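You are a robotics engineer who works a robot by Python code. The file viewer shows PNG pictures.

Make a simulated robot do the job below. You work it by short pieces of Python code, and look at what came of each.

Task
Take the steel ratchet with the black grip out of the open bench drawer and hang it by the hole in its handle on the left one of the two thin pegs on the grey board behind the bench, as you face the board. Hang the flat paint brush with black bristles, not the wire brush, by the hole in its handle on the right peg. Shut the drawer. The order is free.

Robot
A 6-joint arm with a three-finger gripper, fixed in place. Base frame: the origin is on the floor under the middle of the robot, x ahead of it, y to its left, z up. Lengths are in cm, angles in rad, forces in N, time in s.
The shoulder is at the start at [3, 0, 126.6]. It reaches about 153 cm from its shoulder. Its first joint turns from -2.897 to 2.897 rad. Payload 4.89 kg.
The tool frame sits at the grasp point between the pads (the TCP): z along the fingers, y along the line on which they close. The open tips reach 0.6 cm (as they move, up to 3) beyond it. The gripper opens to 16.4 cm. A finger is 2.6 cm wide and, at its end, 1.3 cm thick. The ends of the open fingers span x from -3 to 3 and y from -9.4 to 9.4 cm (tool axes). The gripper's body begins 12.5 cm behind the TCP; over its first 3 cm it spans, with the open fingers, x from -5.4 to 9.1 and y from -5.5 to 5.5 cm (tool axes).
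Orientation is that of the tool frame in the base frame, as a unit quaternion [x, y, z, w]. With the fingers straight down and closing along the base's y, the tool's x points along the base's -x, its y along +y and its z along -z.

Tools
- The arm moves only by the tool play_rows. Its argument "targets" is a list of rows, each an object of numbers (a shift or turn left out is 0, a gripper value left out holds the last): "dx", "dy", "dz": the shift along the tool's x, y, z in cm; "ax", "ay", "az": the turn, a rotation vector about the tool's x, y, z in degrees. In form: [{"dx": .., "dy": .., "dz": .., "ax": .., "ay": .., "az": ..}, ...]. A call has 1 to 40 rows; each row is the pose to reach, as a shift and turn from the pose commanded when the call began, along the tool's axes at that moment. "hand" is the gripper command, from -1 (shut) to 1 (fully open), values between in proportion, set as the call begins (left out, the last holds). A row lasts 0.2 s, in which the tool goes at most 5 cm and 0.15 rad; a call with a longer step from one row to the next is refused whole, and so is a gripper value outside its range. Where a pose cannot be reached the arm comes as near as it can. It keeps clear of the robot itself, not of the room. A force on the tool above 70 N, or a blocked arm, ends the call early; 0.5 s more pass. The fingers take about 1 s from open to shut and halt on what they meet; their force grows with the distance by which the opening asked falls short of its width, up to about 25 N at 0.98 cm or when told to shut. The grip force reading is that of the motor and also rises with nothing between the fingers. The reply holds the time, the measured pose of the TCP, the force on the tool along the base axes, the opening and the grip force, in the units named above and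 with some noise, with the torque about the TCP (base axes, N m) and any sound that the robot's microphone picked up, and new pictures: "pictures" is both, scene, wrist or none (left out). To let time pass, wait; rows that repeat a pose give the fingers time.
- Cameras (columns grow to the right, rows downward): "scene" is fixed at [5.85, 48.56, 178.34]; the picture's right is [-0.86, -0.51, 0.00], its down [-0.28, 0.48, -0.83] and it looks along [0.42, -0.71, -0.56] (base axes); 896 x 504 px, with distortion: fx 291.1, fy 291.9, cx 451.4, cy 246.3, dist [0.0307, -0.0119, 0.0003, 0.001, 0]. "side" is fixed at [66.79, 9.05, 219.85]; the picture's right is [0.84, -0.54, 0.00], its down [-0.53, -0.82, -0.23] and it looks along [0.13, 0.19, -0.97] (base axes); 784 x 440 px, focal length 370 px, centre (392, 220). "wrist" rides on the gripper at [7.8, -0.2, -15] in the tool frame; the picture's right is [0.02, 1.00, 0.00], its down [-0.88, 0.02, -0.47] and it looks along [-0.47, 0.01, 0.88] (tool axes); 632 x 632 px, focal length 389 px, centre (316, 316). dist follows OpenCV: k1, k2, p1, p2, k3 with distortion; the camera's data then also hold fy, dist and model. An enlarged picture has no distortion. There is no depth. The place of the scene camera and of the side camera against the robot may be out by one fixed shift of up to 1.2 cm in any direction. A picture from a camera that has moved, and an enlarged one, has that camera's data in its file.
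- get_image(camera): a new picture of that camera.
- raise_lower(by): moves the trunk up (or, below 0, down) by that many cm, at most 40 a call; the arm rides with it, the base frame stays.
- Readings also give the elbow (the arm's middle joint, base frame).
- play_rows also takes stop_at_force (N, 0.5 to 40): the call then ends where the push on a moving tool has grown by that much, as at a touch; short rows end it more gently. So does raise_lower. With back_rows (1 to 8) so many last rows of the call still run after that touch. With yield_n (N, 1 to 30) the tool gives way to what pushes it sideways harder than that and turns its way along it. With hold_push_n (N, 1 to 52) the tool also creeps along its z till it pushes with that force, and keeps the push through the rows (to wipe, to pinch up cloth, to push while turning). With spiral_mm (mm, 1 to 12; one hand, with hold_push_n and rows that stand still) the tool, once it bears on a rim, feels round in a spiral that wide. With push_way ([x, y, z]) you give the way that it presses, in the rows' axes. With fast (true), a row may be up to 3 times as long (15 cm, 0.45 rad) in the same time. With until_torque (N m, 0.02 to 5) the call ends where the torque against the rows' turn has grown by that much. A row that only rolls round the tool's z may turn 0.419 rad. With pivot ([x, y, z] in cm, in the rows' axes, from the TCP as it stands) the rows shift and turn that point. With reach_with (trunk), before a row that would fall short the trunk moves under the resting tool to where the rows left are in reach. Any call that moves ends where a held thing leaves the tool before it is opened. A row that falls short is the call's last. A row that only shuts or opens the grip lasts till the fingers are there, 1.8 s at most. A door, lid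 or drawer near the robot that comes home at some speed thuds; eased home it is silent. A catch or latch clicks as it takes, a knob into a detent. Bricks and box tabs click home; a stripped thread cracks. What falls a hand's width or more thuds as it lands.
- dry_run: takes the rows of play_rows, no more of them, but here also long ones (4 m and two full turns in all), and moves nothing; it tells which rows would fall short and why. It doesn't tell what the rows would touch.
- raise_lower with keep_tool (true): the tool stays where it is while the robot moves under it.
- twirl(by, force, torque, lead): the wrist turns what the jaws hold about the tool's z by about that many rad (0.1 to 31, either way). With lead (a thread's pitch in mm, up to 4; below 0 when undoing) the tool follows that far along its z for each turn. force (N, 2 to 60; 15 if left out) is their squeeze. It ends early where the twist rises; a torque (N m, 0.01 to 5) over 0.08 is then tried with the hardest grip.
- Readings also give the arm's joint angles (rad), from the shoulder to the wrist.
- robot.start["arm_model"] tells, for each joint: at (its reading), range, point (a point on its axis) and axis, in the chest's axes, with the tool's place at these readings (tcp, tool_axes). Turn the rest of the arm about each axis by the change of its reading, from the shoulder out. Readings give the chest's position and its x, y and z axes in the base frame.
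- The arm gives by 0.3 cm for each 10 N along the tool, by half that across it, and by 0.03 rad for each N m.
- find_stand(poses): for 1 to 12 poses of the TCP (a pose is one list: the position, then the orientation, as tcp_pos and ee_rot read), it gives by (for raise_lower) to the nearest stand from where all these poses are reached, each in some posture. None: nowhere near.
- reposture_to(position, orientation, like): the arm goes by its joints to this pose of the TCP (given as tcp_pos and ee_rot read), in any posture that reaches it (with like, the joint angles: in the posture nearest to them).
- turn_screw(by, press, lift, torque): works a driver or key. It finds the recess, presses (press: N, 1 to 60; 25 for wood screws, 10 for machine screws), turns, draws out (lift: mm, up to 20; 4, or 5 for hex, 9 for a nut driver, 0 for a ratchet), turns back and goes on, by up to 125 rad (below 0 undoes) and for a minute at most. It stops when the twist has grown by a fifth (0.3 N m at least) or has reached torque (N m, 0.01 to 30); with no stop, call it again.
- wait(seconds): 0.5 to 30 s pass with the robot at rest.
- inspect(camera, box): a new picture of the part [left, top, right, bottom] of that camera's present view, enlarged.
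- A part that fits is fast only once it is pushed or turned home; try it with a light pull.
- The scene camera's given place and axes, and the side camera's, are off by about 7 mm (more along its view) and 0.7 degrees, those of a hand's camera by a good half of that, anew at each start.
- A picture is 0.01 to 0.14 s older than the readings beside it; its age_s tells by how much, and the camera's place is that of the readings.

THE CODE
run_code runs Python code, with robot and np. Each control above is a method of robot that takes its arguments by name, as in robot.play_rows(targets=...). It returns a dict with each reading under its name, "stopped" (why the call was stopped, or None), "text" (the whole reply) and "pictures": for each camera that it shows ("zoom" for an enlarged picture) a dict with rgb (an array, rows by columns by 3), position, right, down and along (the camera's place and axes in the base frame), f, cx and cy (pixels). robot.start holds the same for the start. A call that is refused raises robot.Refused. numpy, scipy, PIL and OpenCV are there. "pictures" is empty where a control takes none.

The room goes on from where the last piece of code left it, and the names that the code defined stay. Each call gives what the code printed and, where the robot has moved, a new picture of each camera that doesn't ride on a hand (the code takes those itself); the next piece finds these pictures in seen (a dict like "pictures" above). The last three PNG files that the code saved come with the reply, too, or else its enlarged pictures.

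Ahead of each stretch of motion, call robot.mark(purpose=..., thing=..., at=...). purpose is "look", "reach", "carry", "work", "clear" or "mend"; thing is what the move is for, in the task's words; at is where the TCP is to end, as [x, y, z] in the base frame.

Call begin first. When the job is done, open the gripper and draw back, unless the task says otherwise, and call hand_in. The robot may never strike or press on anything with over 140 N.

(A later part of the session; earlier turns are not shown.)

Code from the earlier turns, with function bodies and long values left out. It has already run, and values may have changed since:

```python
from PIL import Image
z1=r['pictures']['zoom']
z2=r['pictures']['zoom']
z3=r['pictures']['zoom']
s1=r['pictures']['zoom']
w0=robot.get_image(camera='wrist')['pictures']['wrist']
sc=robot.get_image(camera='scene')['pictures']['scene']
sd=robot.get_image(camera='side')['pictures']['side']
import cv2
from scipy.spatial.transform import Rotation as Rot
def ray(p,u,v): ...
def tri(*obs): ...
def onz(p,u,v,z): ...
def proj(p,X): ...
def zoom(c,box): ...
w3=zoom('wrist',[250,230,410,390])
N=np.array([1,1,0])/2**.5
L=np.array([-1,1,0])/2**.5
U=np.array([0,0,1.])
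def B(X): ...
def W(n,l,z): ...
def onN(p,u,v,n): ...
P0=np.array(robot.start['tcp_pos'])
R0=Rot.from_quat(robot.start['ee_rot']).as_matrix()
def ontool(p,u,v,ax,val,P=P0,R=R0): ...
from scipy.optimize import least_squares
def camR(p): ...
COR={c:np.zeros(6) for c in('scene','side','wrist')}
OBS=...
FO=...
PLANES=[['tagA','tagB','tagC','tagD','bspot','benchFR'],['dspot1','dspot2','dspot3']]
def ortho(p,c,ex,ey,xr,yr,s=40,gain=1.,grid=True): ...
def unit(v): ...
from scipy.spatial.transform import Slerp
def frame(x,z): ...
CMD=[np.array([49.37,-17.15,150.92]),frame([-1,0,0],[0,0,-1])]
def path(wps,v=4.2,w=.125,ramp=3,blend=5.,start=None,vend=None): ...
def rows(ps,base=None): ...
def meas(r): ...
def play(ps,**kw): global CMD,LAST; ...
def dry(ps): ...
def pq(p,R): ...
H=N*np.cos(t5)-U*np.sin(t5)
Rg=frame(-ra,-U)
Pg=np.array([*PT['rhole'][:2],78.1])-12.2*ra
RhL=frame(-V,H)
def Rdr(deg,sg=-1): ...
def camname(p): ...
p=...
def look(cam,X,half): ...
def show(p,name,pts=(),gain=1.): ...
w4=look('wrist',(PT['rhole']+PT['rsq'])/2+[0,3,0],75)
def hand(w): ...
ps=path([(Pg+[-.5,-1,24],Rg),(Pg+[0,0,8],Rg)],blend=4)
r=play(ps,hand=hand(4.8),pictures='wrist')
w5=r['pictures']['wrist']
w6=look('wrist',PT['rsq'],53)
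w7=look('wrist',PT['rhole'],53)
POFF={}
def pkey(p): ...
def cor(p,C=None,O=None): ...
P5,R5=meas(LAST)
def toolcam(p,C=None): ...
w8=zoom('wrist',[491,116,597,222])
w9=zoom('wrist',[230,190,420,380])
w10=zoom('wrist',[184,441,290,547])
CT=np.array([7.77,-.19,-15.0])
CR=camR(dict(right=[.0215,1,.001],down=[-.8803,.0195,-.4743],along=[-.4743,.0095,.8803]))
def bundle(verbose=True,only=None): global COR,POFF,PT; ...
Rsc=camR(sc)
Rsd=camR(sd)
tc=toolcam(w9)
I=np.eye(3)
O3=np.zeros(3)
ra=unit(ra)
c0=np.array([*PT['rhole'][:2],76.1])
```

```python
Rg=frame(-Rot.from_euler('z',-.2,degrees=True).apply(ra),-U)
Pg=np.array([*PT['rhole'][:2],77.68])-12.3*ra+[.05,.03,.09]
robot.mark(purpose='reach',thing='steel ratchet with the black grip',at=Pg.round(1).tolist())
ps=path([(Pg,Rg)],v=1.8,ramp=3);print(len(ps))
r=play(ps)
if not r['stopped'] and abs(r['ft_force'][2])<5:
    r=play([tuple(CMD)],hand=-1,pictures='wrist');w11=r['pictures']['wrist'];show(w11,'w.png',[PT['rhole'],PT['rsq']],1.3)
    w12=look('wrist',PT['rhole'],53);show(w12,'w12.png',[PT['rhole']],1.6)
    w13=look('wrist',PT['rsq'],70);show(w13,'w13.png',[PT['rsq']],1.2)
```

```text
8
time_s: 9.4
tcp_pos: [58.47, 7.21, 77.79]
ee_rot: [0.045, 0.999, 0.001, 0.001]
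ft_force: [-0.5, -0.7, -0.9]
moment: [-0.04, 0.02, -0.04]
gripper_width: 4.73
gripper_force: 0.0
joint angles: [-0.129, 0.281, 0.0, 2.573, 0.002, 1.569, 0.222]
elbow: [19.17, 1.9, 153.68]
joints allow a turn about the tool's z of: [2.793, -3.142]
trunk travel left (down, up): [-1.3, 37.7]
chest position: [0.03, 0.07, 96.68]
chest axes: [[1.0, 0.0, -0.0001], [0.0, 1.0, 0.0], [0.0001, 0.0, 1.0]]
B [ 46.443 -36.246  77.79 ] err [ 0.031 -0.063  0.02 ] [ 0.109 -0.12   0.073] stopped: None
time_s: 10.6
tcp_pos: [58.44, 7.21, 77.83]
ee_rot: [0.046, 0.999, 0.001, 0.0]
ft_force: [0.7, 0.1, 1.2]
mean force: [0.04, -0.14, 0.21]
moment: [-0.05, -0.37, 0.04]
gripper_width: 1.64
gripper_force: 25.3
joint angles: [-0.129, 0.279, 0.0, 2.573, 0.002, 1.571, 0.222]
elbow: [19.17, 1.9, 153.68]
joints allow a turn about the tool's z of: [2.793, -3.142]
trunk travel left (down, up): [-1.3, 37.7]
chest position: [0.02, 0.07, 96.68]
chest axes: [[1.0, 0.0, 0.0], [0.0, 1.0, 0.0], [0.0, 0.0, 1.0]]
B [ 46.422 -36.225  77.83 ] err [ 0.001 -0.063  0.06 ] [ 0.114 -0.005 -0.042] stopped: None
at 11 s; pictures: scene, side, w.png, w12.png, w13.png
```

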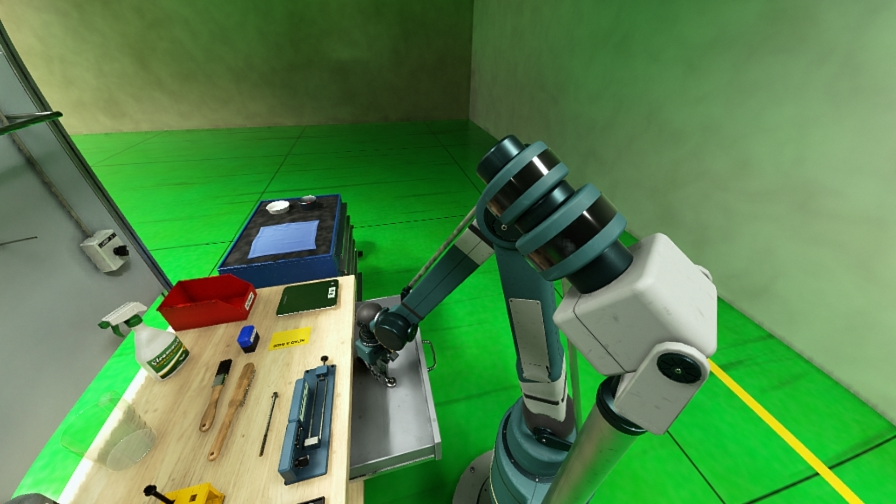

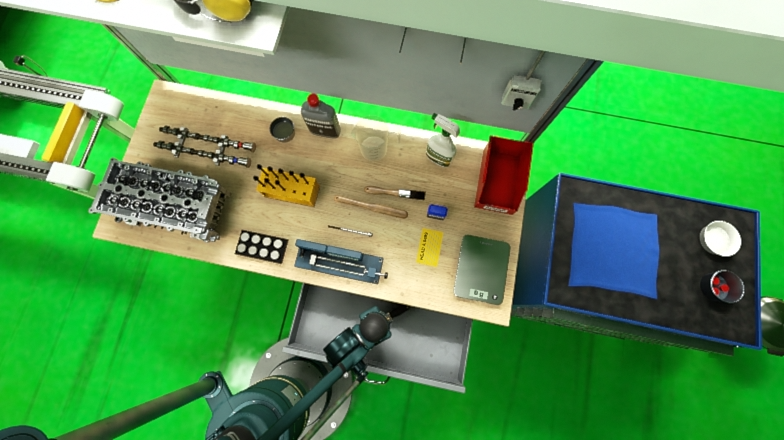

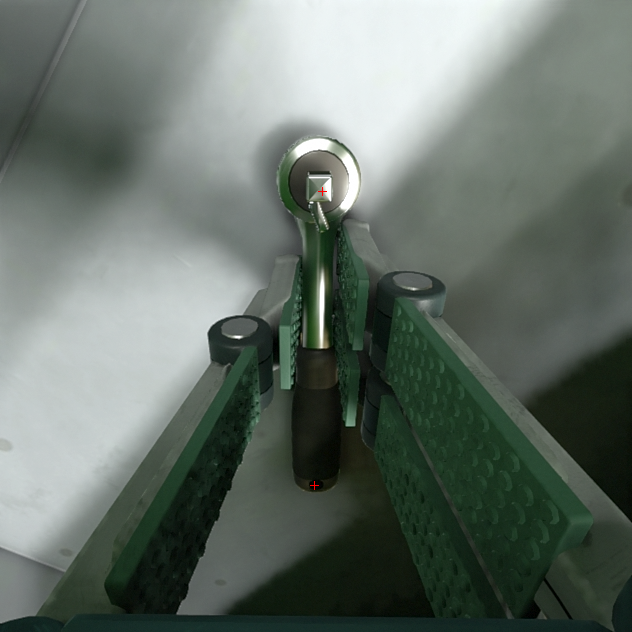

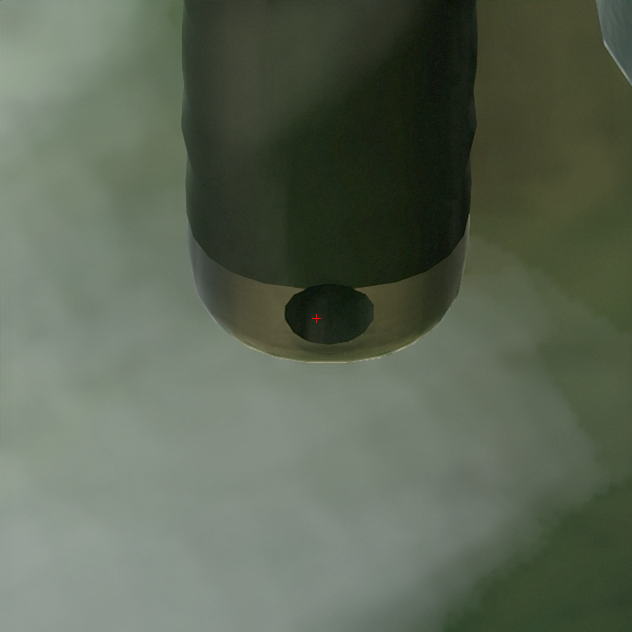

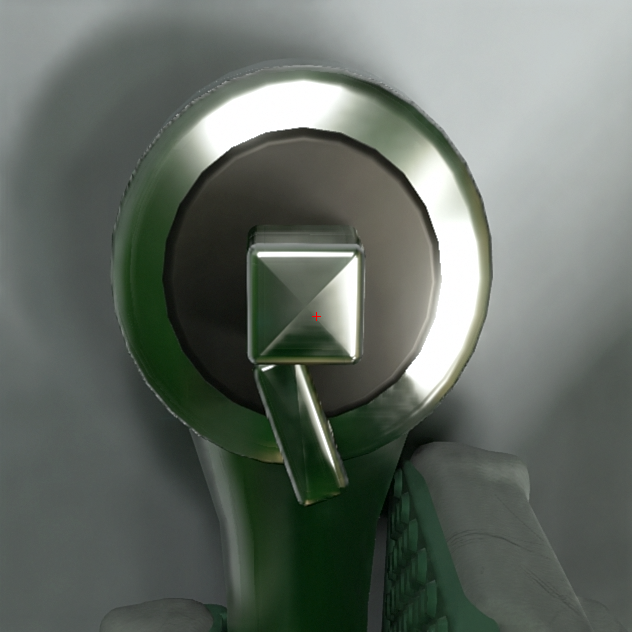

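```python
def wristq(p,R):
    w=p-29.7*R[:,2];az=np.arctan2(w[1],w[0]-3);M=Rot.from_euler('z',-az).as_matrix()@R
    z=M[:,2];q6=np.arccos(z[0]);q5=np.arctan2(z[1],-z[2])
    M0=Rot.from_euler('x',q5).as_matrix()@Rot.from_euler('y',q6).as_matrix()@frame([0,0,-1],[1,0,0])
    D=M0.T@M;return np.degrees([az,q5,q6,np.arctan2(D[1,0],D[0,0])])
def mix(Ra,Rb_,t): return Slerp([0,1],Rot.from_matrix([Ra,Rb_]))(t).as_matrix()
hT=ontool(toolcam(w12),329,314,2,0.80,O3,I);sT=ontool(toolcam(w13),306,305,2,-0.1,O3,I);print(hT,sT)
tipL=onz(cor(z3),172,267,PT['pRtip'][2]);print(B(tipL))
Pstop=tipL-RhL@np.array([-17.3,3.4,8])
ps=path([(Pg+2.5*U-.3*N,Rg),(Pg+7*U-4.2*N,Rg),(Pg+19*U-4.2*N,Rg),(W(58,-36,112),mix(Rg,RhL,.25)),(Pstop,RhL)],v=3.6,w=.1,blend=2.2,ramp=4)
print(len(ps))
for q,R in ps: print(B(q).round(1),'end',B(q+R@[-12.3,0,2]).round(1),'head',B(q+R@[6.5,0,2]).round(1),wristq(q,R).round(0))
dry(ps)
```

```text
[-12.322   0.157   0.8  ] [ 4.847 -0.116 -0.1  ]
[112.938 -30.106 140.772]
29
[ 46.3 -36.2  78.5] end [ 54.1 -45.6  76.5] head [ 42.1 -31.2  76.5] [ 7.  0. 90. 13.]
[ 45.8 -36.2  79.8] end [ 53.7 -45.6  77.8] head [ 41.7 -31.2  77.8] [ 7.  0. 90. 12.]
[ 44.8 -36.2  81.7] end [ 52.7 -45.6  79.7] head [ 40.7 -31.2  79.7] [ 6.  0. 90. 12.]
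[ 43.3 -36.2  84. ] end [ 51.1 -45.6  82. ] head [ 39.1 -31.2  82. ] [ 5.  0. 90. 11.]
[ 42.3 -36.2  87.4] end [ 50.2 -45.6  85.4] head [ 38.2 -31.2  85.4] [ 5.  0. 90. 10.]
[ 42.3 -36.2  91. ] end [ 50.1 -45.6  89. ] head [ 38.1 -31.2  89. ] [ 5.  0. 90. 10.]
[ 42.4 -36.2  94.5] end [ 50.3 -45.6  92.5] head [ 38.2 -31.2  92.5] [ 5.  0. 90. 10.]
[ 43.6 -36.2  97.8] end [ 51.7 -45.5  96.1] head [ 39.4 -31.3  95.6] [ 5.  0. 88. 10.]
[ 46.  -36.1 100.4] end [ 54.4 -45.3  99.4] head [ 41.8 -31.4  97.8] [ 7.  1. 85.  9.]
[ 48.5 -36.1 102.8] end [ 57.2 -45.1 102.6] head [ 44.4 -31.6 100. ] [ 8.  2. 82.  9.]
[ 51.1 -36.1 105.3] end [ 60.  -44.8 105.8] head [ 47.  -31.7 102.1] [ 9.  3. 78.  8.]
[ 53.6 -36.  107.8] end [ 62.7 -44.5 108.9] head [ 49.6 -31.9 104.2] [10.  4. 75.  7.]
[ 56.2 -36.  110.2] end [ 65.5 -44.1 112.1] head [ 52.3 -32.1 106.3] [11.  5. 71.  6.]
[ 59.2 -35.9 112.1] end [ 68.5 -43.6 114.9] head [ 55.3 -32.3 107.8] [12.  6. 67.  5.]
[ 62.5 -35.8 113.2] end [ 71.9 -43.  117. ] head [ 58.9 -32.4 108.5] [13.  7. 63.  3.]
[ 65.9 -35.6 114.1] end [ 75.3 -42.3 118.9] head [ 62.6 -32.5 109.1] [14.  9. 58.  1.]
[ 69.3 -35.4 115.1] end [ 78.6 -41.5 120.8] head [ 66.3 -32.6 109.6] [15. 10. 53. -1.]
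[ 72.7 -35.2 116. ] end [ 81.7 -40.7 122.6] head [ 70.  -32.8 110.2] [16. 13. 49. -4.]
[ 76.2 -35.  116.9] end [ 84.8 -40.  124.4] head [ 73.8 -32.9 110.9] [17. 15. 44. -8.]
[ 79.6 -34.8 117.8] end [ 87.8 -39.1 126.1] head [ 77.6 -33.  111.5] [ 18.  19.  40. -12.]
[ 83.  -34.6 118.7] end [ 90.7 -38.3 127.8] head [ 81.5 -33.1 112.3] [ 19.  23.  36. -17.]
[ 86.4 -34.4 119.6] end [ 93.5 -37.5 129.4] head [ 85.3 -33.2 113. ] [ 19.  29.  32. -24.]
[ 89.8 -34.3 120.6] end [ 96.2 -36.7 131. ] head [ 89.2 -33.3 113.8] [ 20.  36.  29. -32.]
[ 93.2 -34.1 121.5] end [ 98.9 -35.9 132.4] head [ 93.1 -33.4 114.7] [ 20.  44.  26. -42.]
[ 96.6 -33.9 122.4] end [101.5 -35.1 133.8] head [ 97.  -33.5 115.6] [ 21.  54.  25. -53.]
[ 99.4 -33.7 123.1] end [103.5 -34.4 134.9] head [100.2 -33.5 116.4] [ 21.  64.  24. -63.]
[101.4 -33.6 123.7] end [105.  -34.  135.6] head [102.5 -33.5 117. ] [ 21.  71.  24. -71.]
[102.8 -33.5 124.1] end [106.  -33.7 136.1] head [104.1 -33.5 117.4] [ 21.  75.  24. -76.]
[103.5 -33.5 124.2] end [106.5 -33.5 136.3] head [104.9 -33.5 117.6] [ 21.  78.  24. -79.]
every row is in reach
at 11 s; pictures: scene, side
```

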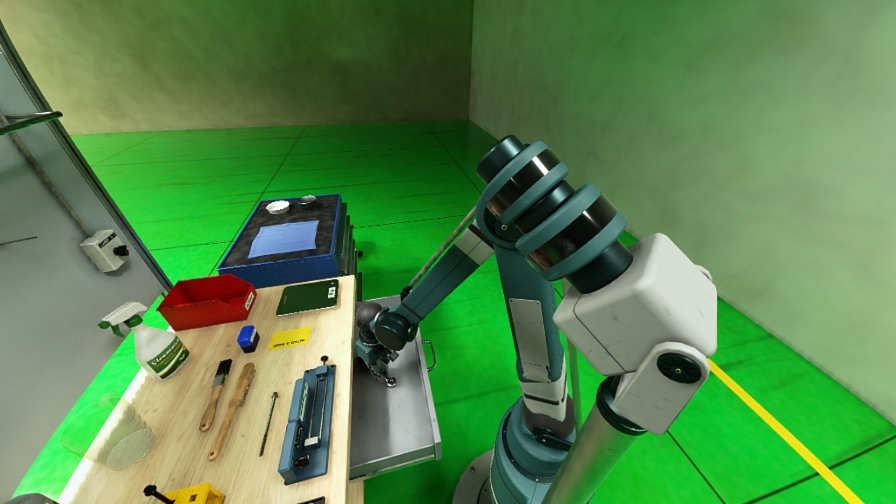

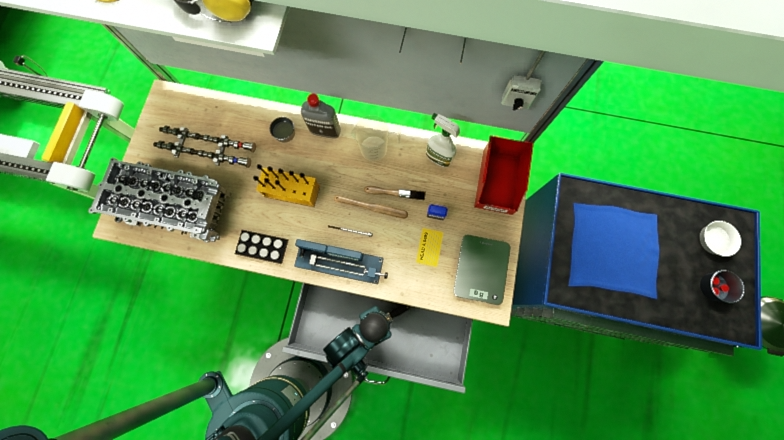

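```python
robot.mark(purpose='carry',thing='steel ratchet with the black grip',at=(tipL+3.5*H-RhL@hT).round(1).tolist())
r=play(ps,pictures='wrist');w14=r['pictures']['wrist'];show(w14,'w.png',[tipL,PT['pRtip']],1.3)
def tool2w(t): return CMD[0]+CMD[1]@np.array(t)
w15=look('wrist',(tool2w(hT)+tipL)/2,53);show(w15,'w15.png',[],1.5)
z6=look('side',(tool2w(hT)+tipL)/2,37);show(z6,'z6.png',[],1.5)
print('exp wrist hole',proj(toolcam(w15),hT),'tip',proj(cor(w15),tipL));print('exp side hole',proj(cor(z6),tool2w(hT)),'tip',proj(cor(z6),tipL))
```

```text
time_s: 16.9
tcp_pos: [96.87, 49.42, 124.24]
ee_rot: [-0.279, 0.682, 0.256, 0.625]
ft_force: [0.2, 0.2, -1.6]
moment: [-0.03, 0.03, -0.04]
gripper_width: 1.64
gripper_force: 24.8
joint angles: [-0.374, 0.344, 0.0, 2.059, 1.358, 0.415, -1.375]
elbow: [21.65, 7.3, 152.09]
joints allow a turn about the tool's z of: [4.363, -1.571]
trunk travel left (down, up): [-1.3, 37.7]
chest position: [0.03, 0.08, 96.68]
chest axes: [[1.0, 0.0, -0.0001], [0.0, 1.0, -0.0001], [0.0001, 0.0001, 1.0]]
B [103.443 -33.552 124.24 ] err [ 0.02  -0.045  0.005] [ 0.029  0.006 -0.479] stopped: None
exp wrist hole [180.  433.2] tip [411.512 233.754]
exp side hole [412.438 334.013] tip [374.23   98.094]
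at 17 s; pictures: scene, side, w.png, w15.png, z6.png
```

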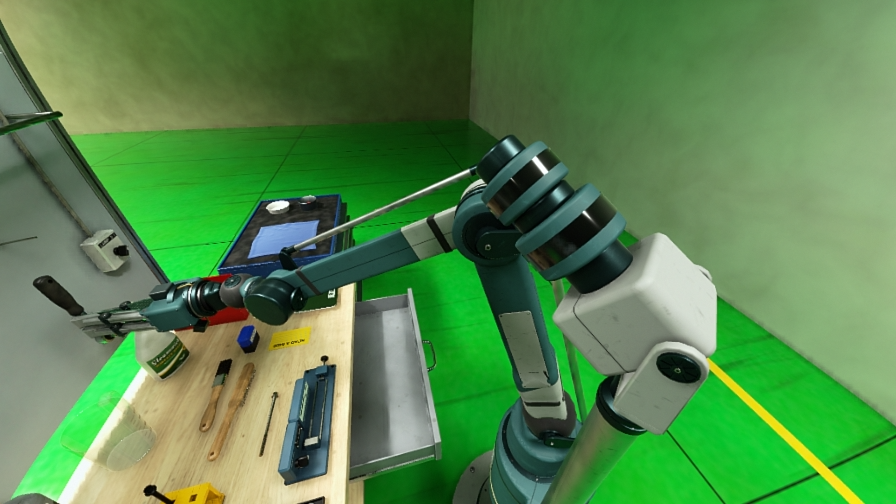

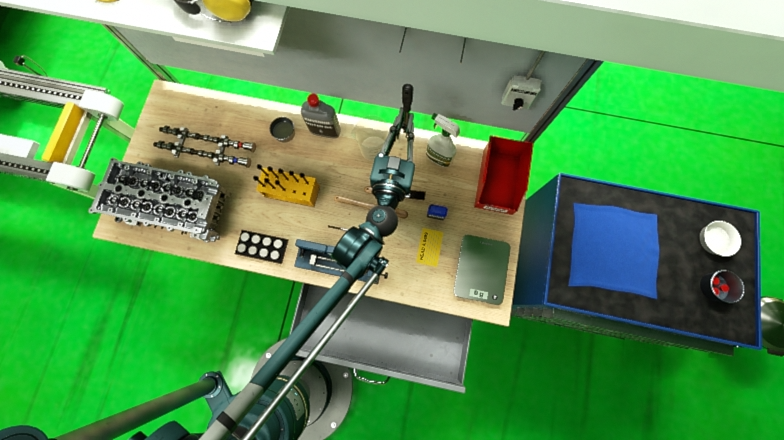

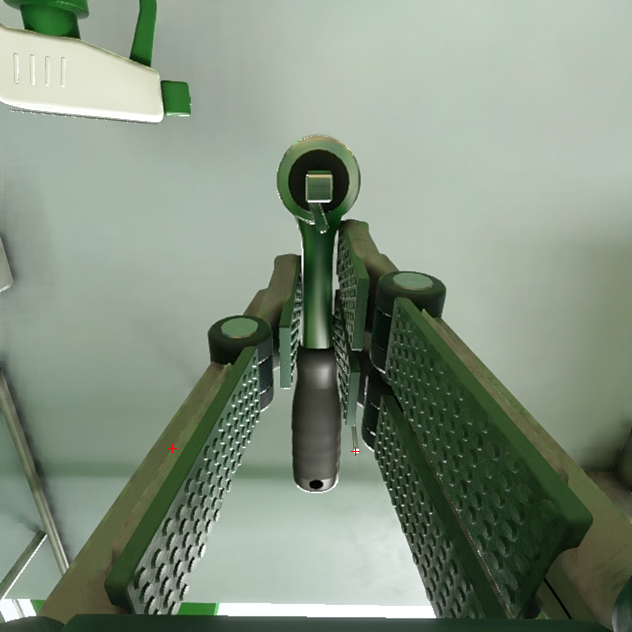

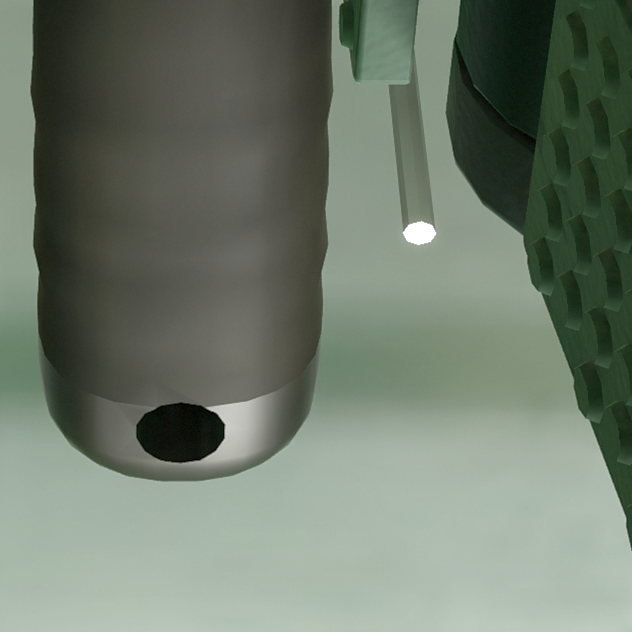

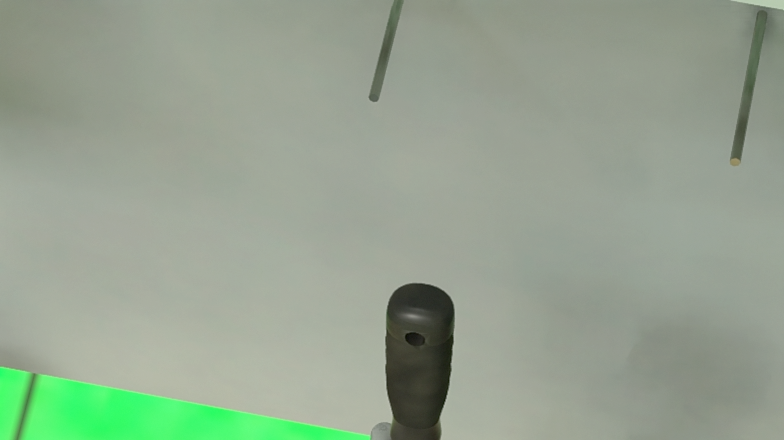

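```python
h1,e1=tri((cor(w15),181,432.3),(cor(z6),415,338.5));t1,e2=tri((cor(w15),419.3,233),(cor(z6),374,98))
print(B(h1),e1,B(t1),e2,'delta tool',CMD[1].T@(t1-h1),'B',B(t1-h1))
Pm,Rm=meas(LAST);Rc=camR(w15)@CR.T;Pc=w15['position']-Rc@CT
print('pose by pic',Pc-CMD[0],np.degrees(Rot.from_matrix(Rc@CMD[1].T).as_rotvec()),'hole in tool',Rc.T@(h1-Pc),hT)
s5=look('scene',h1,42);show(s5,'s5.png',[],1.8);print(proj(cor(s5),h1))
z7=look('side',h1,18);show(z7,'z7.png',[],1.8);print(proj(cor(z7),h1))
w16=zoom('wrist',[130,50,236,156]);show(w16,'w16.png')
```

```text
[105.238 -33.431 136.287] [0.051 0.051] [112.945 -30.047 140.755] [0.048 0.048] delta tool [-5.123  3.384  7.289] B [7.707 3.384 4.468]
pose by pic [-0.033 -0.079 -0.115] [-0.009  0.01  -0.233] hole in tool [-12.283   0.115   0.786] [-12.322   0.157   0.8  ]
[321.    249.689]
[387.927 219.046]
at 17 s; pictures: s5.png, z7.png, w16.png
```

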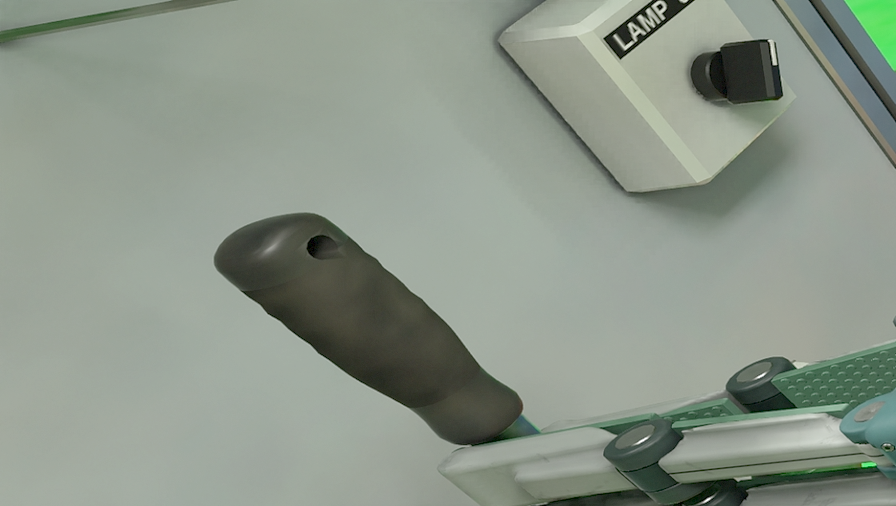

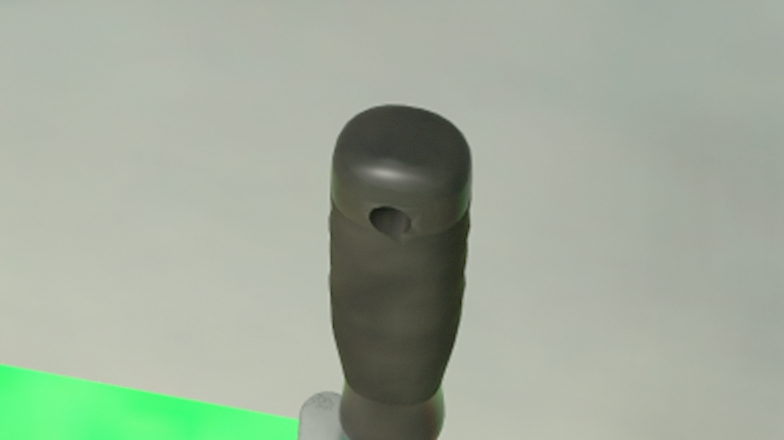

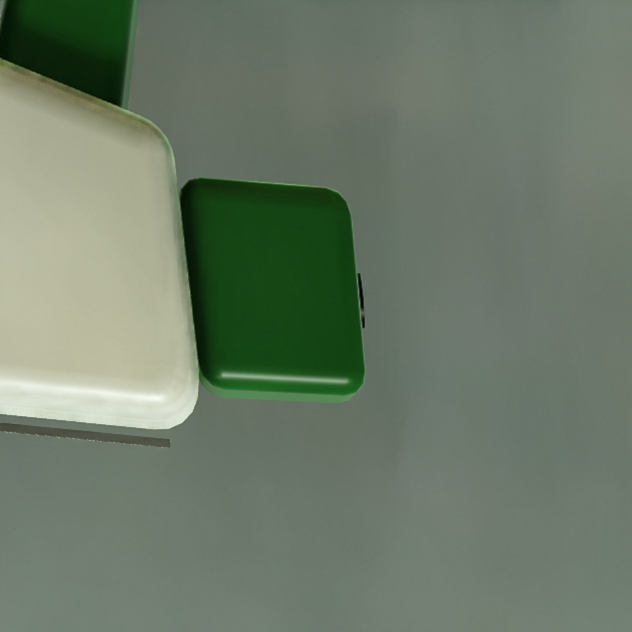

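```python
dT=ontool(toolcam(w13),302,272,2,1.2,O3,I);print('square axis',dT-sT)
tipL=t1.copy();hoff=h1-CMD[0]
Pt=tipL-3.2*H-hoff
ps=path([(Pt-1.2*H,RhL),(Pt,RhL)],v=1.6,blend=.7,ramp=3);print(len(ps))
r=play(ps+[ps[-1]],pictures='wrist');w17=r['pictures']['wrist']
z8=look('side',tipL,22);show(z8,'z8.png',[],1.8);print('side hole exp',proj(cor(z8),tipL-3.2*H),'tip',proj(cor(z8),tipL))
print('scene',proj(cor(sc),tipL-3.2*H))
s6=look('scene',tipL-3.2*H,30);show(s6,'s6.png',[],1.8);print('scene hole exp',proj(cor(s6),tipL-3.2*H),'tip',proj(cor(s6),tipL))
w18=look('wrist',tipL-3.2*H,53);show(w18,'w18.png',[],1.3);print(proj(toolcam(w18),hT),proj(cor(w18),tipL-3.2*H))
```

```text
square axis [ 0.039 -0.025  1.3  ]
8
time_s: 18.8
tcp_pos: [97.74, 55.05, 129.03]
ee_rot: [-0.282, 0.682, 0.258, 0.624]
ft_force: [0.0, -0.2, -1.2]
moment: [-0.03, 0.04, -0.02]
gripper_width: 1.64
gripper_force: 24.3
joint angles: [-0.435, 0.354, 0.0, 1.958, 1.319, 0.356, -1.333]
elbow: [21.85, 8.78, 152.23]
joints allow a turn about the tool's z of: [4.363, -1.571]
trunk travel left (down, up): [-1.3, 37.7]
chest position: [0.03, 0.08, 96.68]
chest axes: [[1.0, 0.0, -0.0001], [0.0, 1.0, -0.0001], [0.0001, 0.0001, 1.0]]
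B [108.039 -30.186 129.03 ] err [ 0.087 -0.004  0.048] [-0.062  0.06  -0.072] stopped: None
side hole exp [363.875 329.56 ] tip [389.687 224.521]
scene [-10.008 277.793]
scene hole exp [-89.087 251.846] tip [-259.609  282.514]
[323.1 290.1] [316.099 314.239]
at 19 s; pictures: scene, side, z8.png, s6.png, w18.png
```

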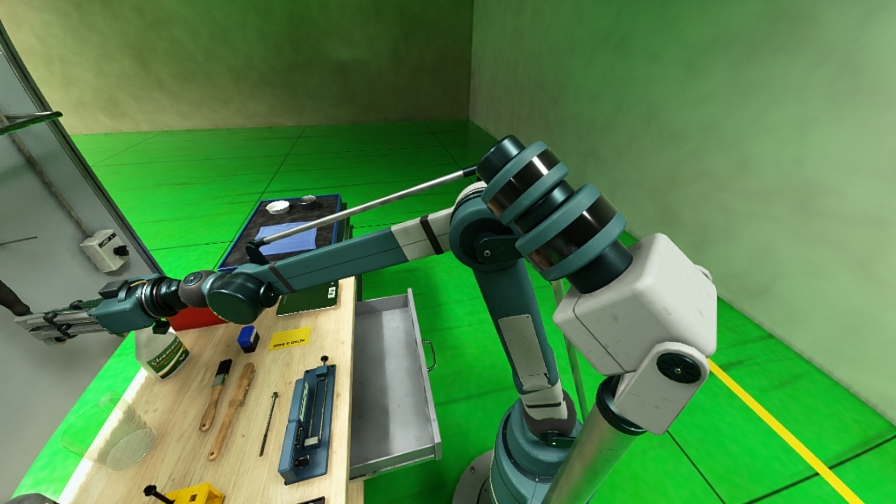

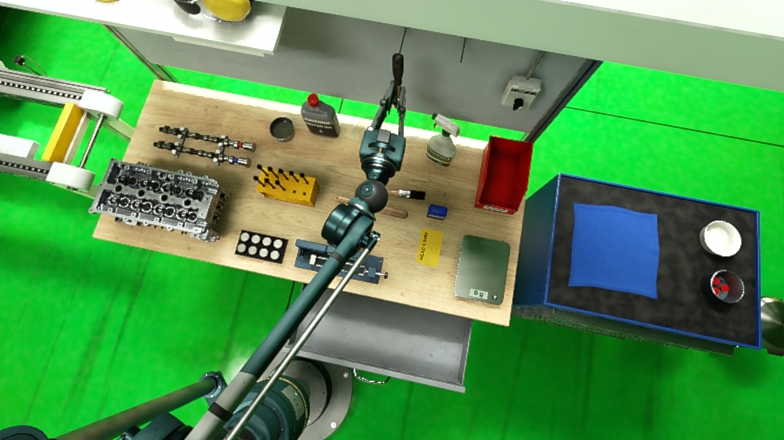

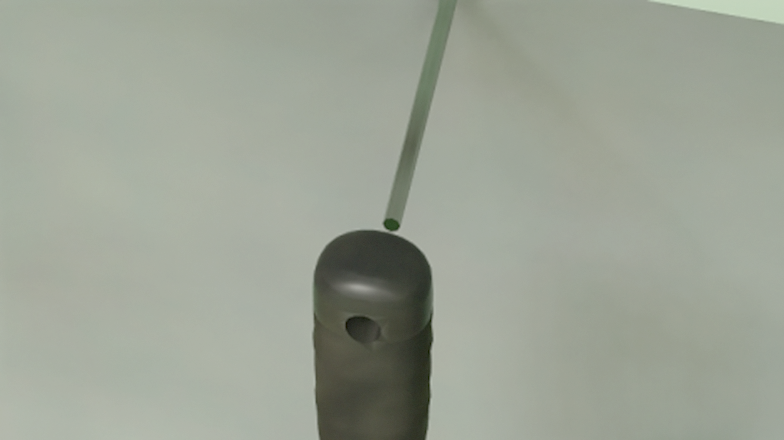

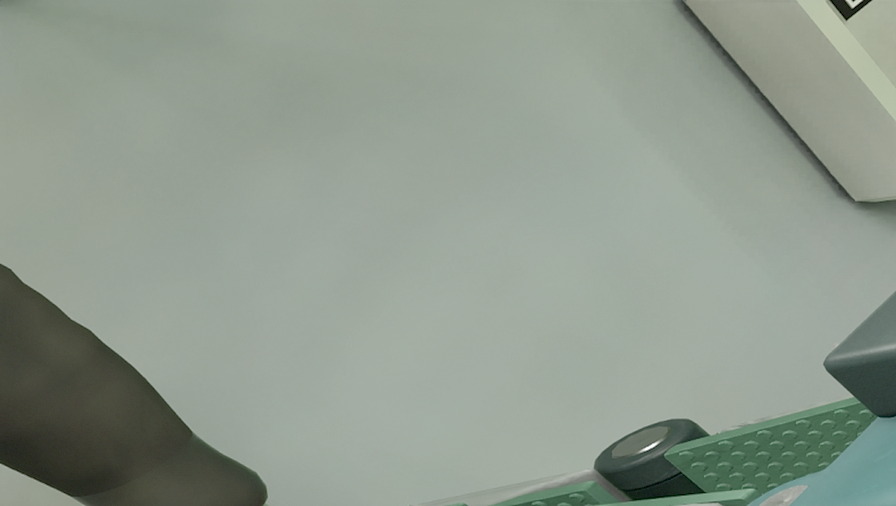

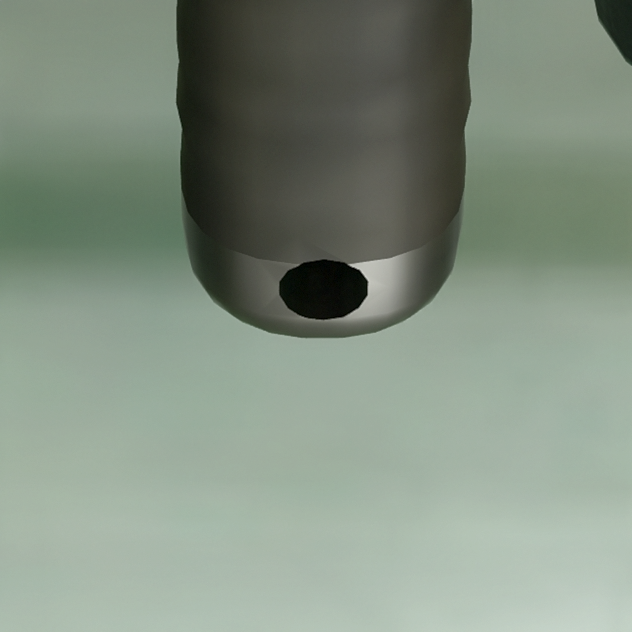

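```python
Pt=CMD[0]+6.9*H-.03*L
robot.mark(purpose='carry',thing='steel ratchet with the black grip',at=Pt.round(1).tolist())
ps=path([(Pt,RhL)],v=.48,ramp=2);print(len(ps))
r=play(ps,stop_at_force=3,pictures='wrist');show(r['pictures']['wrist'],'w.png',[],1.3)
z9=look('side',tipL+2*H,25);show(z9,'z9.png',[],1.8)
w19=look('wrist',tool2w(hT)-1.5*H,53);show(w19,'w19.png',[],1.3);print(proj(toolcam(w19),hT))
```

```text
17
time_s: 22.5
tcp_pos: [102.48, 59.84, 128.4]
ee_rot: [-0.28, 0.681, 0.258, 0.625]
ft_force: [-0.2, -0.3, -1.9]
moment: [0.0, 0.0, -0.03]
gripper_width: 1.64
gripper_force: 24.4
joint angles: [-0.461, 0.459, 0.0, 1.92, 1.3, 0.33, -1.314]
elbow: [26.53, 11.84, 149.67]
joints allow a turn about the tool's z of: [4.363, -1.571]
trunk travel left (down, up): [-1.3, 37.7]
chest position: [0.03, 0.08, 96.68]
chest axes: [[1.0, 0.0, -0.0002], [0.0, 1.0, -0.0001], [0.0002, 0.0001, 1.0]]
B [114.778 -30.151 128.4  ] err [-0.055 -0.053  0.02 ] [ 0.143 -0.03  -0.226] stopped: None
[311.1 159. ]
at 23 s; pictures: scene, side, w.png, z9.png, w19.png
```

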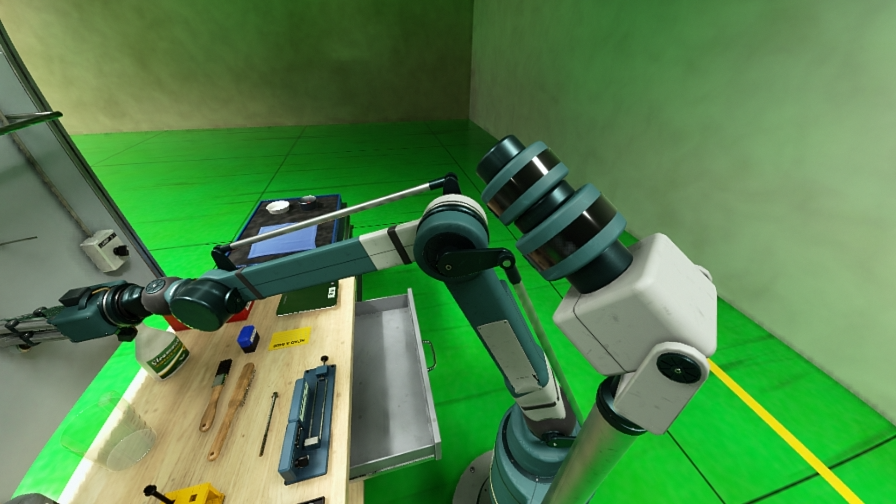

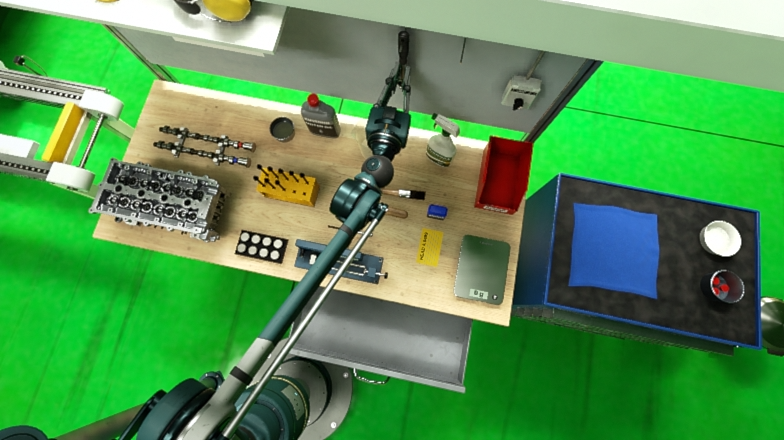

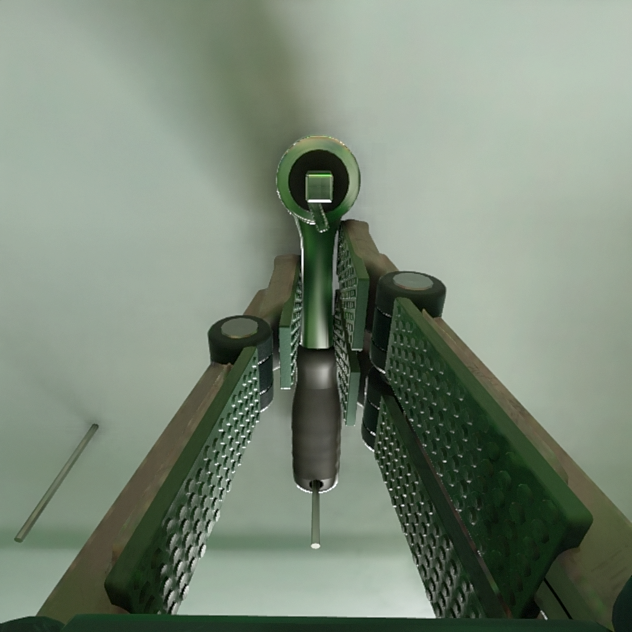

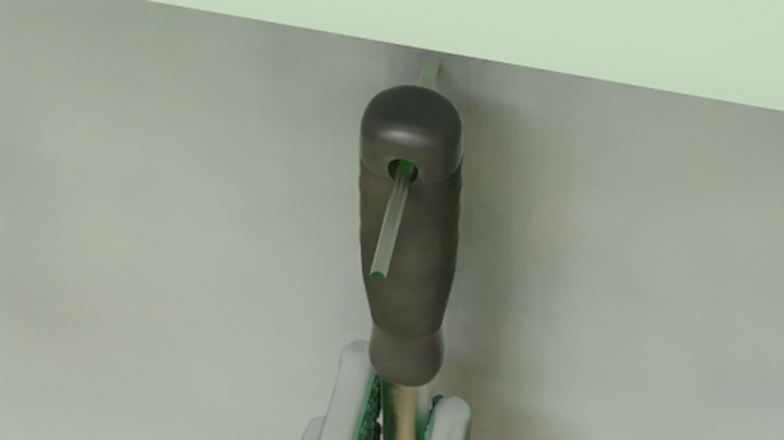

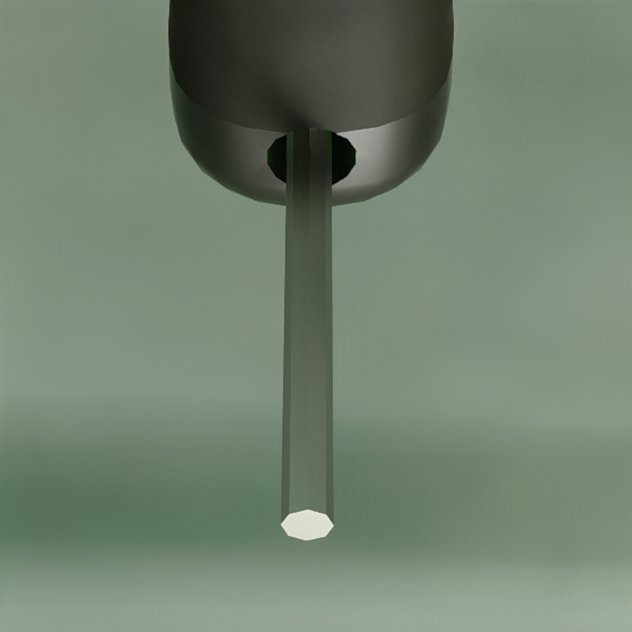

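```python
w20=zoom('wrist',[0,410,145,555]);show(w20,'w20.png',[],1.0);print(proj(cor(w20),PT['pRtip']),proj(cor(w20),PT['pRbase']))
be=onz(cor(z2),645,194,91.2);bh=onz(cor(z2),262,155,90.8);ba=bh-be;ba[2]=0;ba=unit(ba);print(np.degrees(np.arctan2(ba[1],ba[0])))
Rb=frame(ba,-U);Pb=np.array([*PT['bhole'][:2],93.1])-7.5*ba
Pback=CMD[0]-9*H
robot.mark(purpose='clear',thing='steel ratchet with the black grip',at=Pback.round(1).tolist())
r=play([tuple(CMD)],hand=hand(5.0),pictures='wrist');show(r['pictures']['wrist'],'w.png',[],1.2)
ps=path([(Pback,RhL),(W(96,-30.4,119),mix(RhL,Rb,.55)),(Pb+11*U,Rb),(Pb+7*U,Rb)],v=3.4,w=.125,blend=2.5,ramp=3)
for q,R in ps: print(B(q).round(1),'tip',B(q+R@[0,0,3]).round(1),'cam',B(q+R@[9,0,-15]).round(1),'wr',B(q+R@[0,0,-30]).round(1),wristq(q,R).round(0))
dry(ps)
```

```text
[ 68.154 595.492] [411.125  88.264]
140.15541727185598
time_s: 23.5
tcp_pos: [102.45, 59.84, 128.4]
ee_rot: [-0.282, 0.681, 0.259, 0.624]
ft_force: [0.1, 0.5, 0.3]
mean force: [-0.06, -0.01, -1.28]
moment: [-0.01, 0.0, 0.0]
gripper_width: 5.01
gripper_force: 0.0
joint angles: [-0.461, 0.461, 0.0, 1.92, 1.304, 0.337, -1.318]
elbow: [26.53, 11.78, 149.63]
joints allow a turn about the tool's z of: [4.363, -1.571]
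trunk travel left (down, up): [-1.3, 37.7]
chest position: [0.02, 0.07, 96.68]
chest axes: [[1.0, 0.0, 0.0], [0.0, 1.0, 0.0], [0.0, 0.0, 1.0]]
B [114.756 -30.13  128.4  ] err [-0.085 -0.053  0.02 ] [0.046 0.021 0.032] stopped: None
[114.  -30.2 128.5] tip [117.  -30.2 128.2] cam [ 98.3 -30.2 120.8] wr [ 84.1 -30.2 131.1] [ 26.  75.  19. -76.]
[112.3 -30.2 128.6] tip [115.3 -30.2 128.3] cam [ 96.6 -30.2 120.9] wr [ 82.4 -30.2 131.2] [ 26.  75.  20. -76.]
[109.8 -30.2 128.8] tip [112.8 -30.2 128.5] cam [ 94.  -30.1 121.2] wr [ 79.9 -30.1 131.5] [ 25.  75.  20. -76.]
[106.4 -30.2 128.7] tip [109.4 -30.2 128.4] cam [ 90.5 -29.6 121.4] wr [ 76.6 -29.5 132.1] [ 25.  71.  20. -71.]
[104.4 -30.2 127.6] tip [107.4 -30.4 127.1] cam [ 88.2 -28.  121.6] wr [ 75.1 -27.7 133.3] [ 26.  52.  18. -49.]
[103.3 -30.2 126.5] tip [106.1 -30.6 125.7] cam [ 86.8 -26.5 121.9] wr [ 74.7 -26.  134.5] [ 27.  32.  18. -25.]
[102.2 -30.2 125.3] tip [104.9 -30.8 124.3] cam [ 85.7 -25.  122.3] wr [ 74.6 -24.6 135.7] [28. 15. 21. -4.]
[101.  -30.3 124.2] tip [103.7 -31.  122.9] cam [ 84.9 -23.7 122.7] wr [ 74.8 -23.4 137. ] [29.  4. 25. 11.]
[ 99.9 -30.3 123. ] tip [102.4 -31.1 121.5] cam [ 84.2 -22.5 123.2] wr [ 75.3 -22.5 138.2] [29. -3. 31. 21.]
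[ 98.8 -30.3 121.9] tip [101.1 -31.2 120.1] cam [ 83.8 -21.5 123.8] wr [ 75.9 -21.9 139.4] [30. -7. 36. 29.]
[ 97.7 -30.4 120.7] tip [ 99.7 -31.2 118.7] cam [ 83.6 -20.6 124.3] wr [ 76.8 -21.6 140.4] [30. -9. 42. 35.]
[ 96.6 -30.4 119.4] tip [ 98.5 -31.3 117.3] cam [ 83.6 -20.  124.7] wr [ 78.  -21.5 141.2] [ 31. -10.  48.  40.]
[ 95.8 -30.4 117.8] tip [ 97.5 -31.3 115.4] cam [ 84.1 -19.5 124.8] wr [ 79.5 -21.8 141.5] [ 31. -10.  53.  45.]
[ 95.3 -30.5 115.8] tip [ 96.7 -31.3 113.3] cam [ 85.  -19.2 124.3] wr [ 81.5 -22.4 141.2] [ 31. -10.  59.  49.]
[ 94.9 -30.5 113.8] tip [ 96.  -31.2 111.1] cam [ 86.1 -19.2 123.8] wr [ 83.5 -23.3 140.6] [30. -9. 65. 52.]
[ 94.5 -30.5 111.7] tip [ 95.4 -31.1 108.9] cam [ 87.3 -19.3 123. ] wr [ 85.6 -24.4 139.7] [30. -7. 70. 55.]
[ 94.  -30.6 109.6] tip [ 94.7 -31.  106.7] cam [ 88.5 -19.7 122.2] wr [ 87.7 -25.8 138.6] [29. -6. 76. 59.]
[ 93.6 -30.6 107.5] tip [ 94.  -30.9 104.6] cam [ 89.8 -20.3 121.2] wr [ 89.7 -27.5 137.1] [29. -4. 81. 62.]
[ 93.2 -30.6 105.2] tip [ 93.3 -30.8 102.2] cam [ 91.2 -21.1 119.7] wr [ 91.7 -29.3 135.1] [28. -2. 87. 65.]
[ 92.9 -30.6 102.6] tip [ 93.  -30.7  99.6] cam [ 91.9 -21.5 117.5] wr [ 92.6 -30.4 132.6] [28. -0. 89. 67.]
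[ 92.9 -30.6 100.9] tip [ 92.9 -30.7  97.9] cam [ 92.  -21.7 115.9] wr [ 92.8 -30.6 130.9] [28. -0. 90. 67.]
[ 92.9 -30.6 100.1] tip [ 92.9 -30.6  97.1] cam [ 92.1 -21.7 115.1] wr [ 92.9 -30.6 130.1] [28.  0. 90. 67.]
every row is in reach
at 25 s; pictures: scene, side, w20.png, w.png
```

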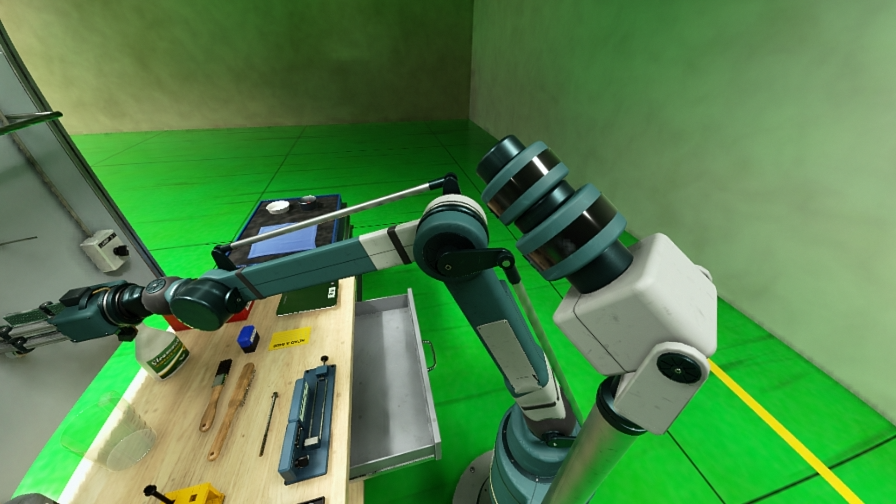

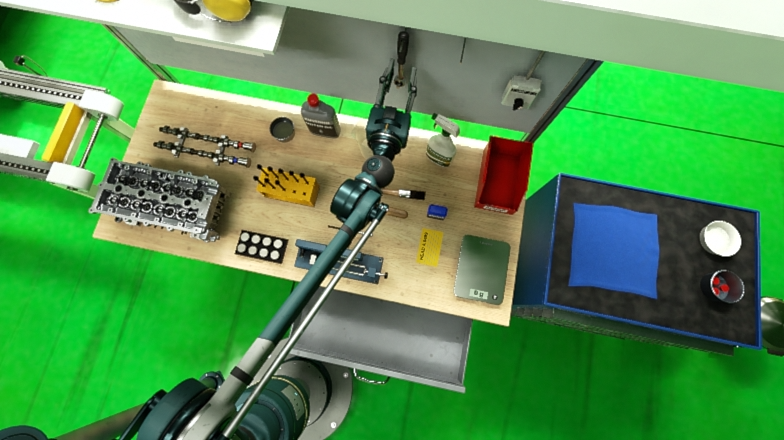

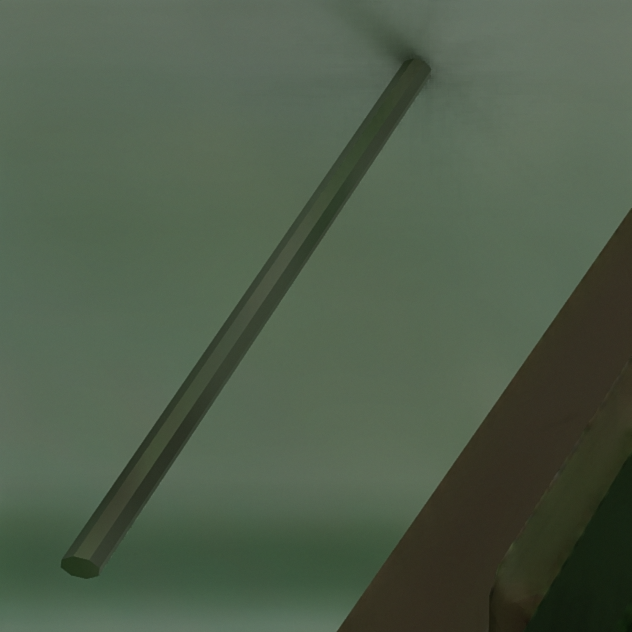

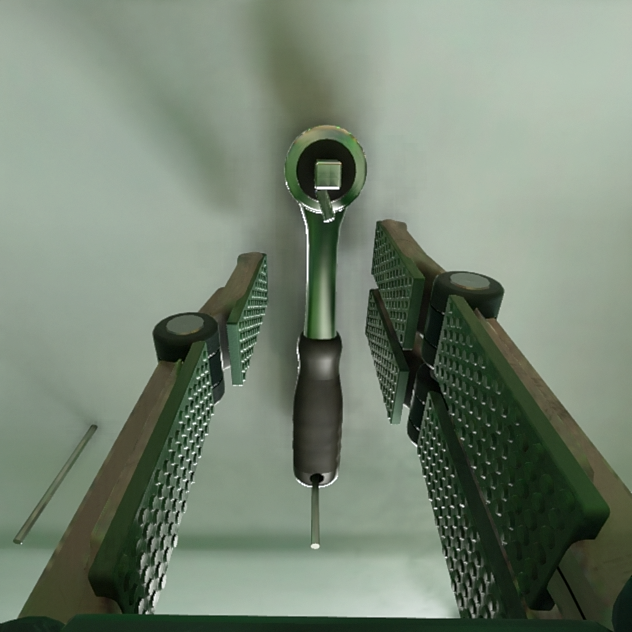

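```python
def Rq(p,q):
    az=np.arctan2(p[1],p[0]-3)
    M=Rot.from_euler('x',q[0],degrees=True).as_matrix()@Rot.from_euler('y',q[1],degrees=True).as_matrix()@frame([0,0,-1],[1,0,0])@Rot.from_euler('z',q[2],degrees=True).as_matrix()
    for _ in range(30):
        R=Rot.from_euler('z',az).as_matrix()@M;w=p-29.7*R[:,2];az=.5*az+.5*np.arctan2(w[1],w[0]-3)
    return R
def jway(A,Bp,ctrl=None,n=12):
    qa=wristq(*A)[1:];qb=wristq(*Bp)[1:];c=(A[0]+Bp[0])/2 if ctrl is None else ctrl;out=[]
    for t in np.linspace(0,1,n+1)[1:-1]:
        p=(1-t)**2*A[0]+2*t*(1-t)*c+t*t*Bp[0];out.append((p,Rq(p,qa+(qb-qa)*t)))
    return out+[Bp]
Pback=CMD[0]-7*H
robot.mark(purpose='clear',thing='steel ratchet with the black grip',at=Pback.round(1).tolist())
r=play(path([(Pback,RhL)],v=3,ramp=2))
robot.mark(purpose='reach',thing='flat paint brush with black bristles',at=Pb.round(1).tolist())
ps=path(jway((Pback,RhL),(Pb+10*U,Rb),ctrl=W(94,-30.4,127))+[(Pb+7*U,Rb)],v=3.6,w=.13,blend=1.5,ramp=3)
print(len(ps),[wristq(*k)[1:].round(0).tolist() for k in ps[::3]],max((q+3*R[:,2])@N for q,R in ps))
t=robot.dry_run(targets=rows(ps))['text'];print(t)
if 'every row' in t:
    r=play(ps,pictures='wrist');w21=r['pictures']['wrist'];show(w21,'w.png',PT.values())
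    w22=look('wrist',PT['bhole'],53);show(w22,'w22.png',PT.values())
    w23=look('wrist',PT['tagD']-3*L,60);show(w23,'w23.png',PT.values())
```

```text
time_s: 26.9
tcp_pos: [97.72, 54.99, 128.93]
ee_rot: [-0.282, 0.681, 0.258, 0.625]
ft_force: [0.5, 0.3, -0.2]
moment: [0.0, 0.02, 0.01]
gripper_width: 4.93
gripper_force: 0.0
joint angles: [-0.433, 0.354, 0.0, 1.958, 1.323, 0.363, -1.339]
elbow: [21.43, 8.7, 152.24]
joints allow a turn about the tool's z of: [4.363, -1.571]
trunk travel left (down, up): [-1.3, 37.7]
chest position: [0.02, 0.07, 96.68]
chest axes: [[1.0, 0.0, -0.0001], [0.0, 1.0, 0.0], [0.0001, 0.0, 1.0]]
B [107.982 -30.215 128.93 ] err [ 0.116  0.028 -0.06 ] [-0.    -0.089 -0.069] stopped: None
22 [[74.0, 22.0, -74.0], [62.0, 33.0, -51.0], [49.0, 45.0, -25.0], [36.0, 57.0, -2.0], [25.0, 67.0, 20.0], [13.0, 77.0, 42.0], [3.0, 87.0, 62.0], [0.0, 90.0, 67.0]] 110.37894631182898
every row is in reach
time_s: 31.9
tcp_pos: [87.37, 44.0, 100.08]
ee_rot: [0.341, 0.94, 0.0, 0.001]
ft_force: [-0.2, -0.6, -0.9]
moment: [0.05, 0.04, -0.03]
gripper_width: 4.93
gripper_force: 0.1
joint angles: [-0.482, 0.586, 0.0, 1.871, -0.002, 1.569, 1.176]
elbow: [32.32, 15.22, 145.82]
joints allow a turn about the tool's z of: [1.745, -4.189]
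trunk travel left (down, up): [-1.3, 37.7]
chest position: [0.03, 0.07, 96.68]
chest axes: [[1.0, 0.0, -0.0001], [0.0, 1.0, 0.0001], [0.0001, -0.0001, 1.0]]
B [ 92.893 -30.667 100.08 ] err [ 0.024 -0.002 -0.02 ] [-0.039 -0.108 -0.034] stopped: None
at 32 s; pictures: scene, side, w.png, w22.png, w23.png
```

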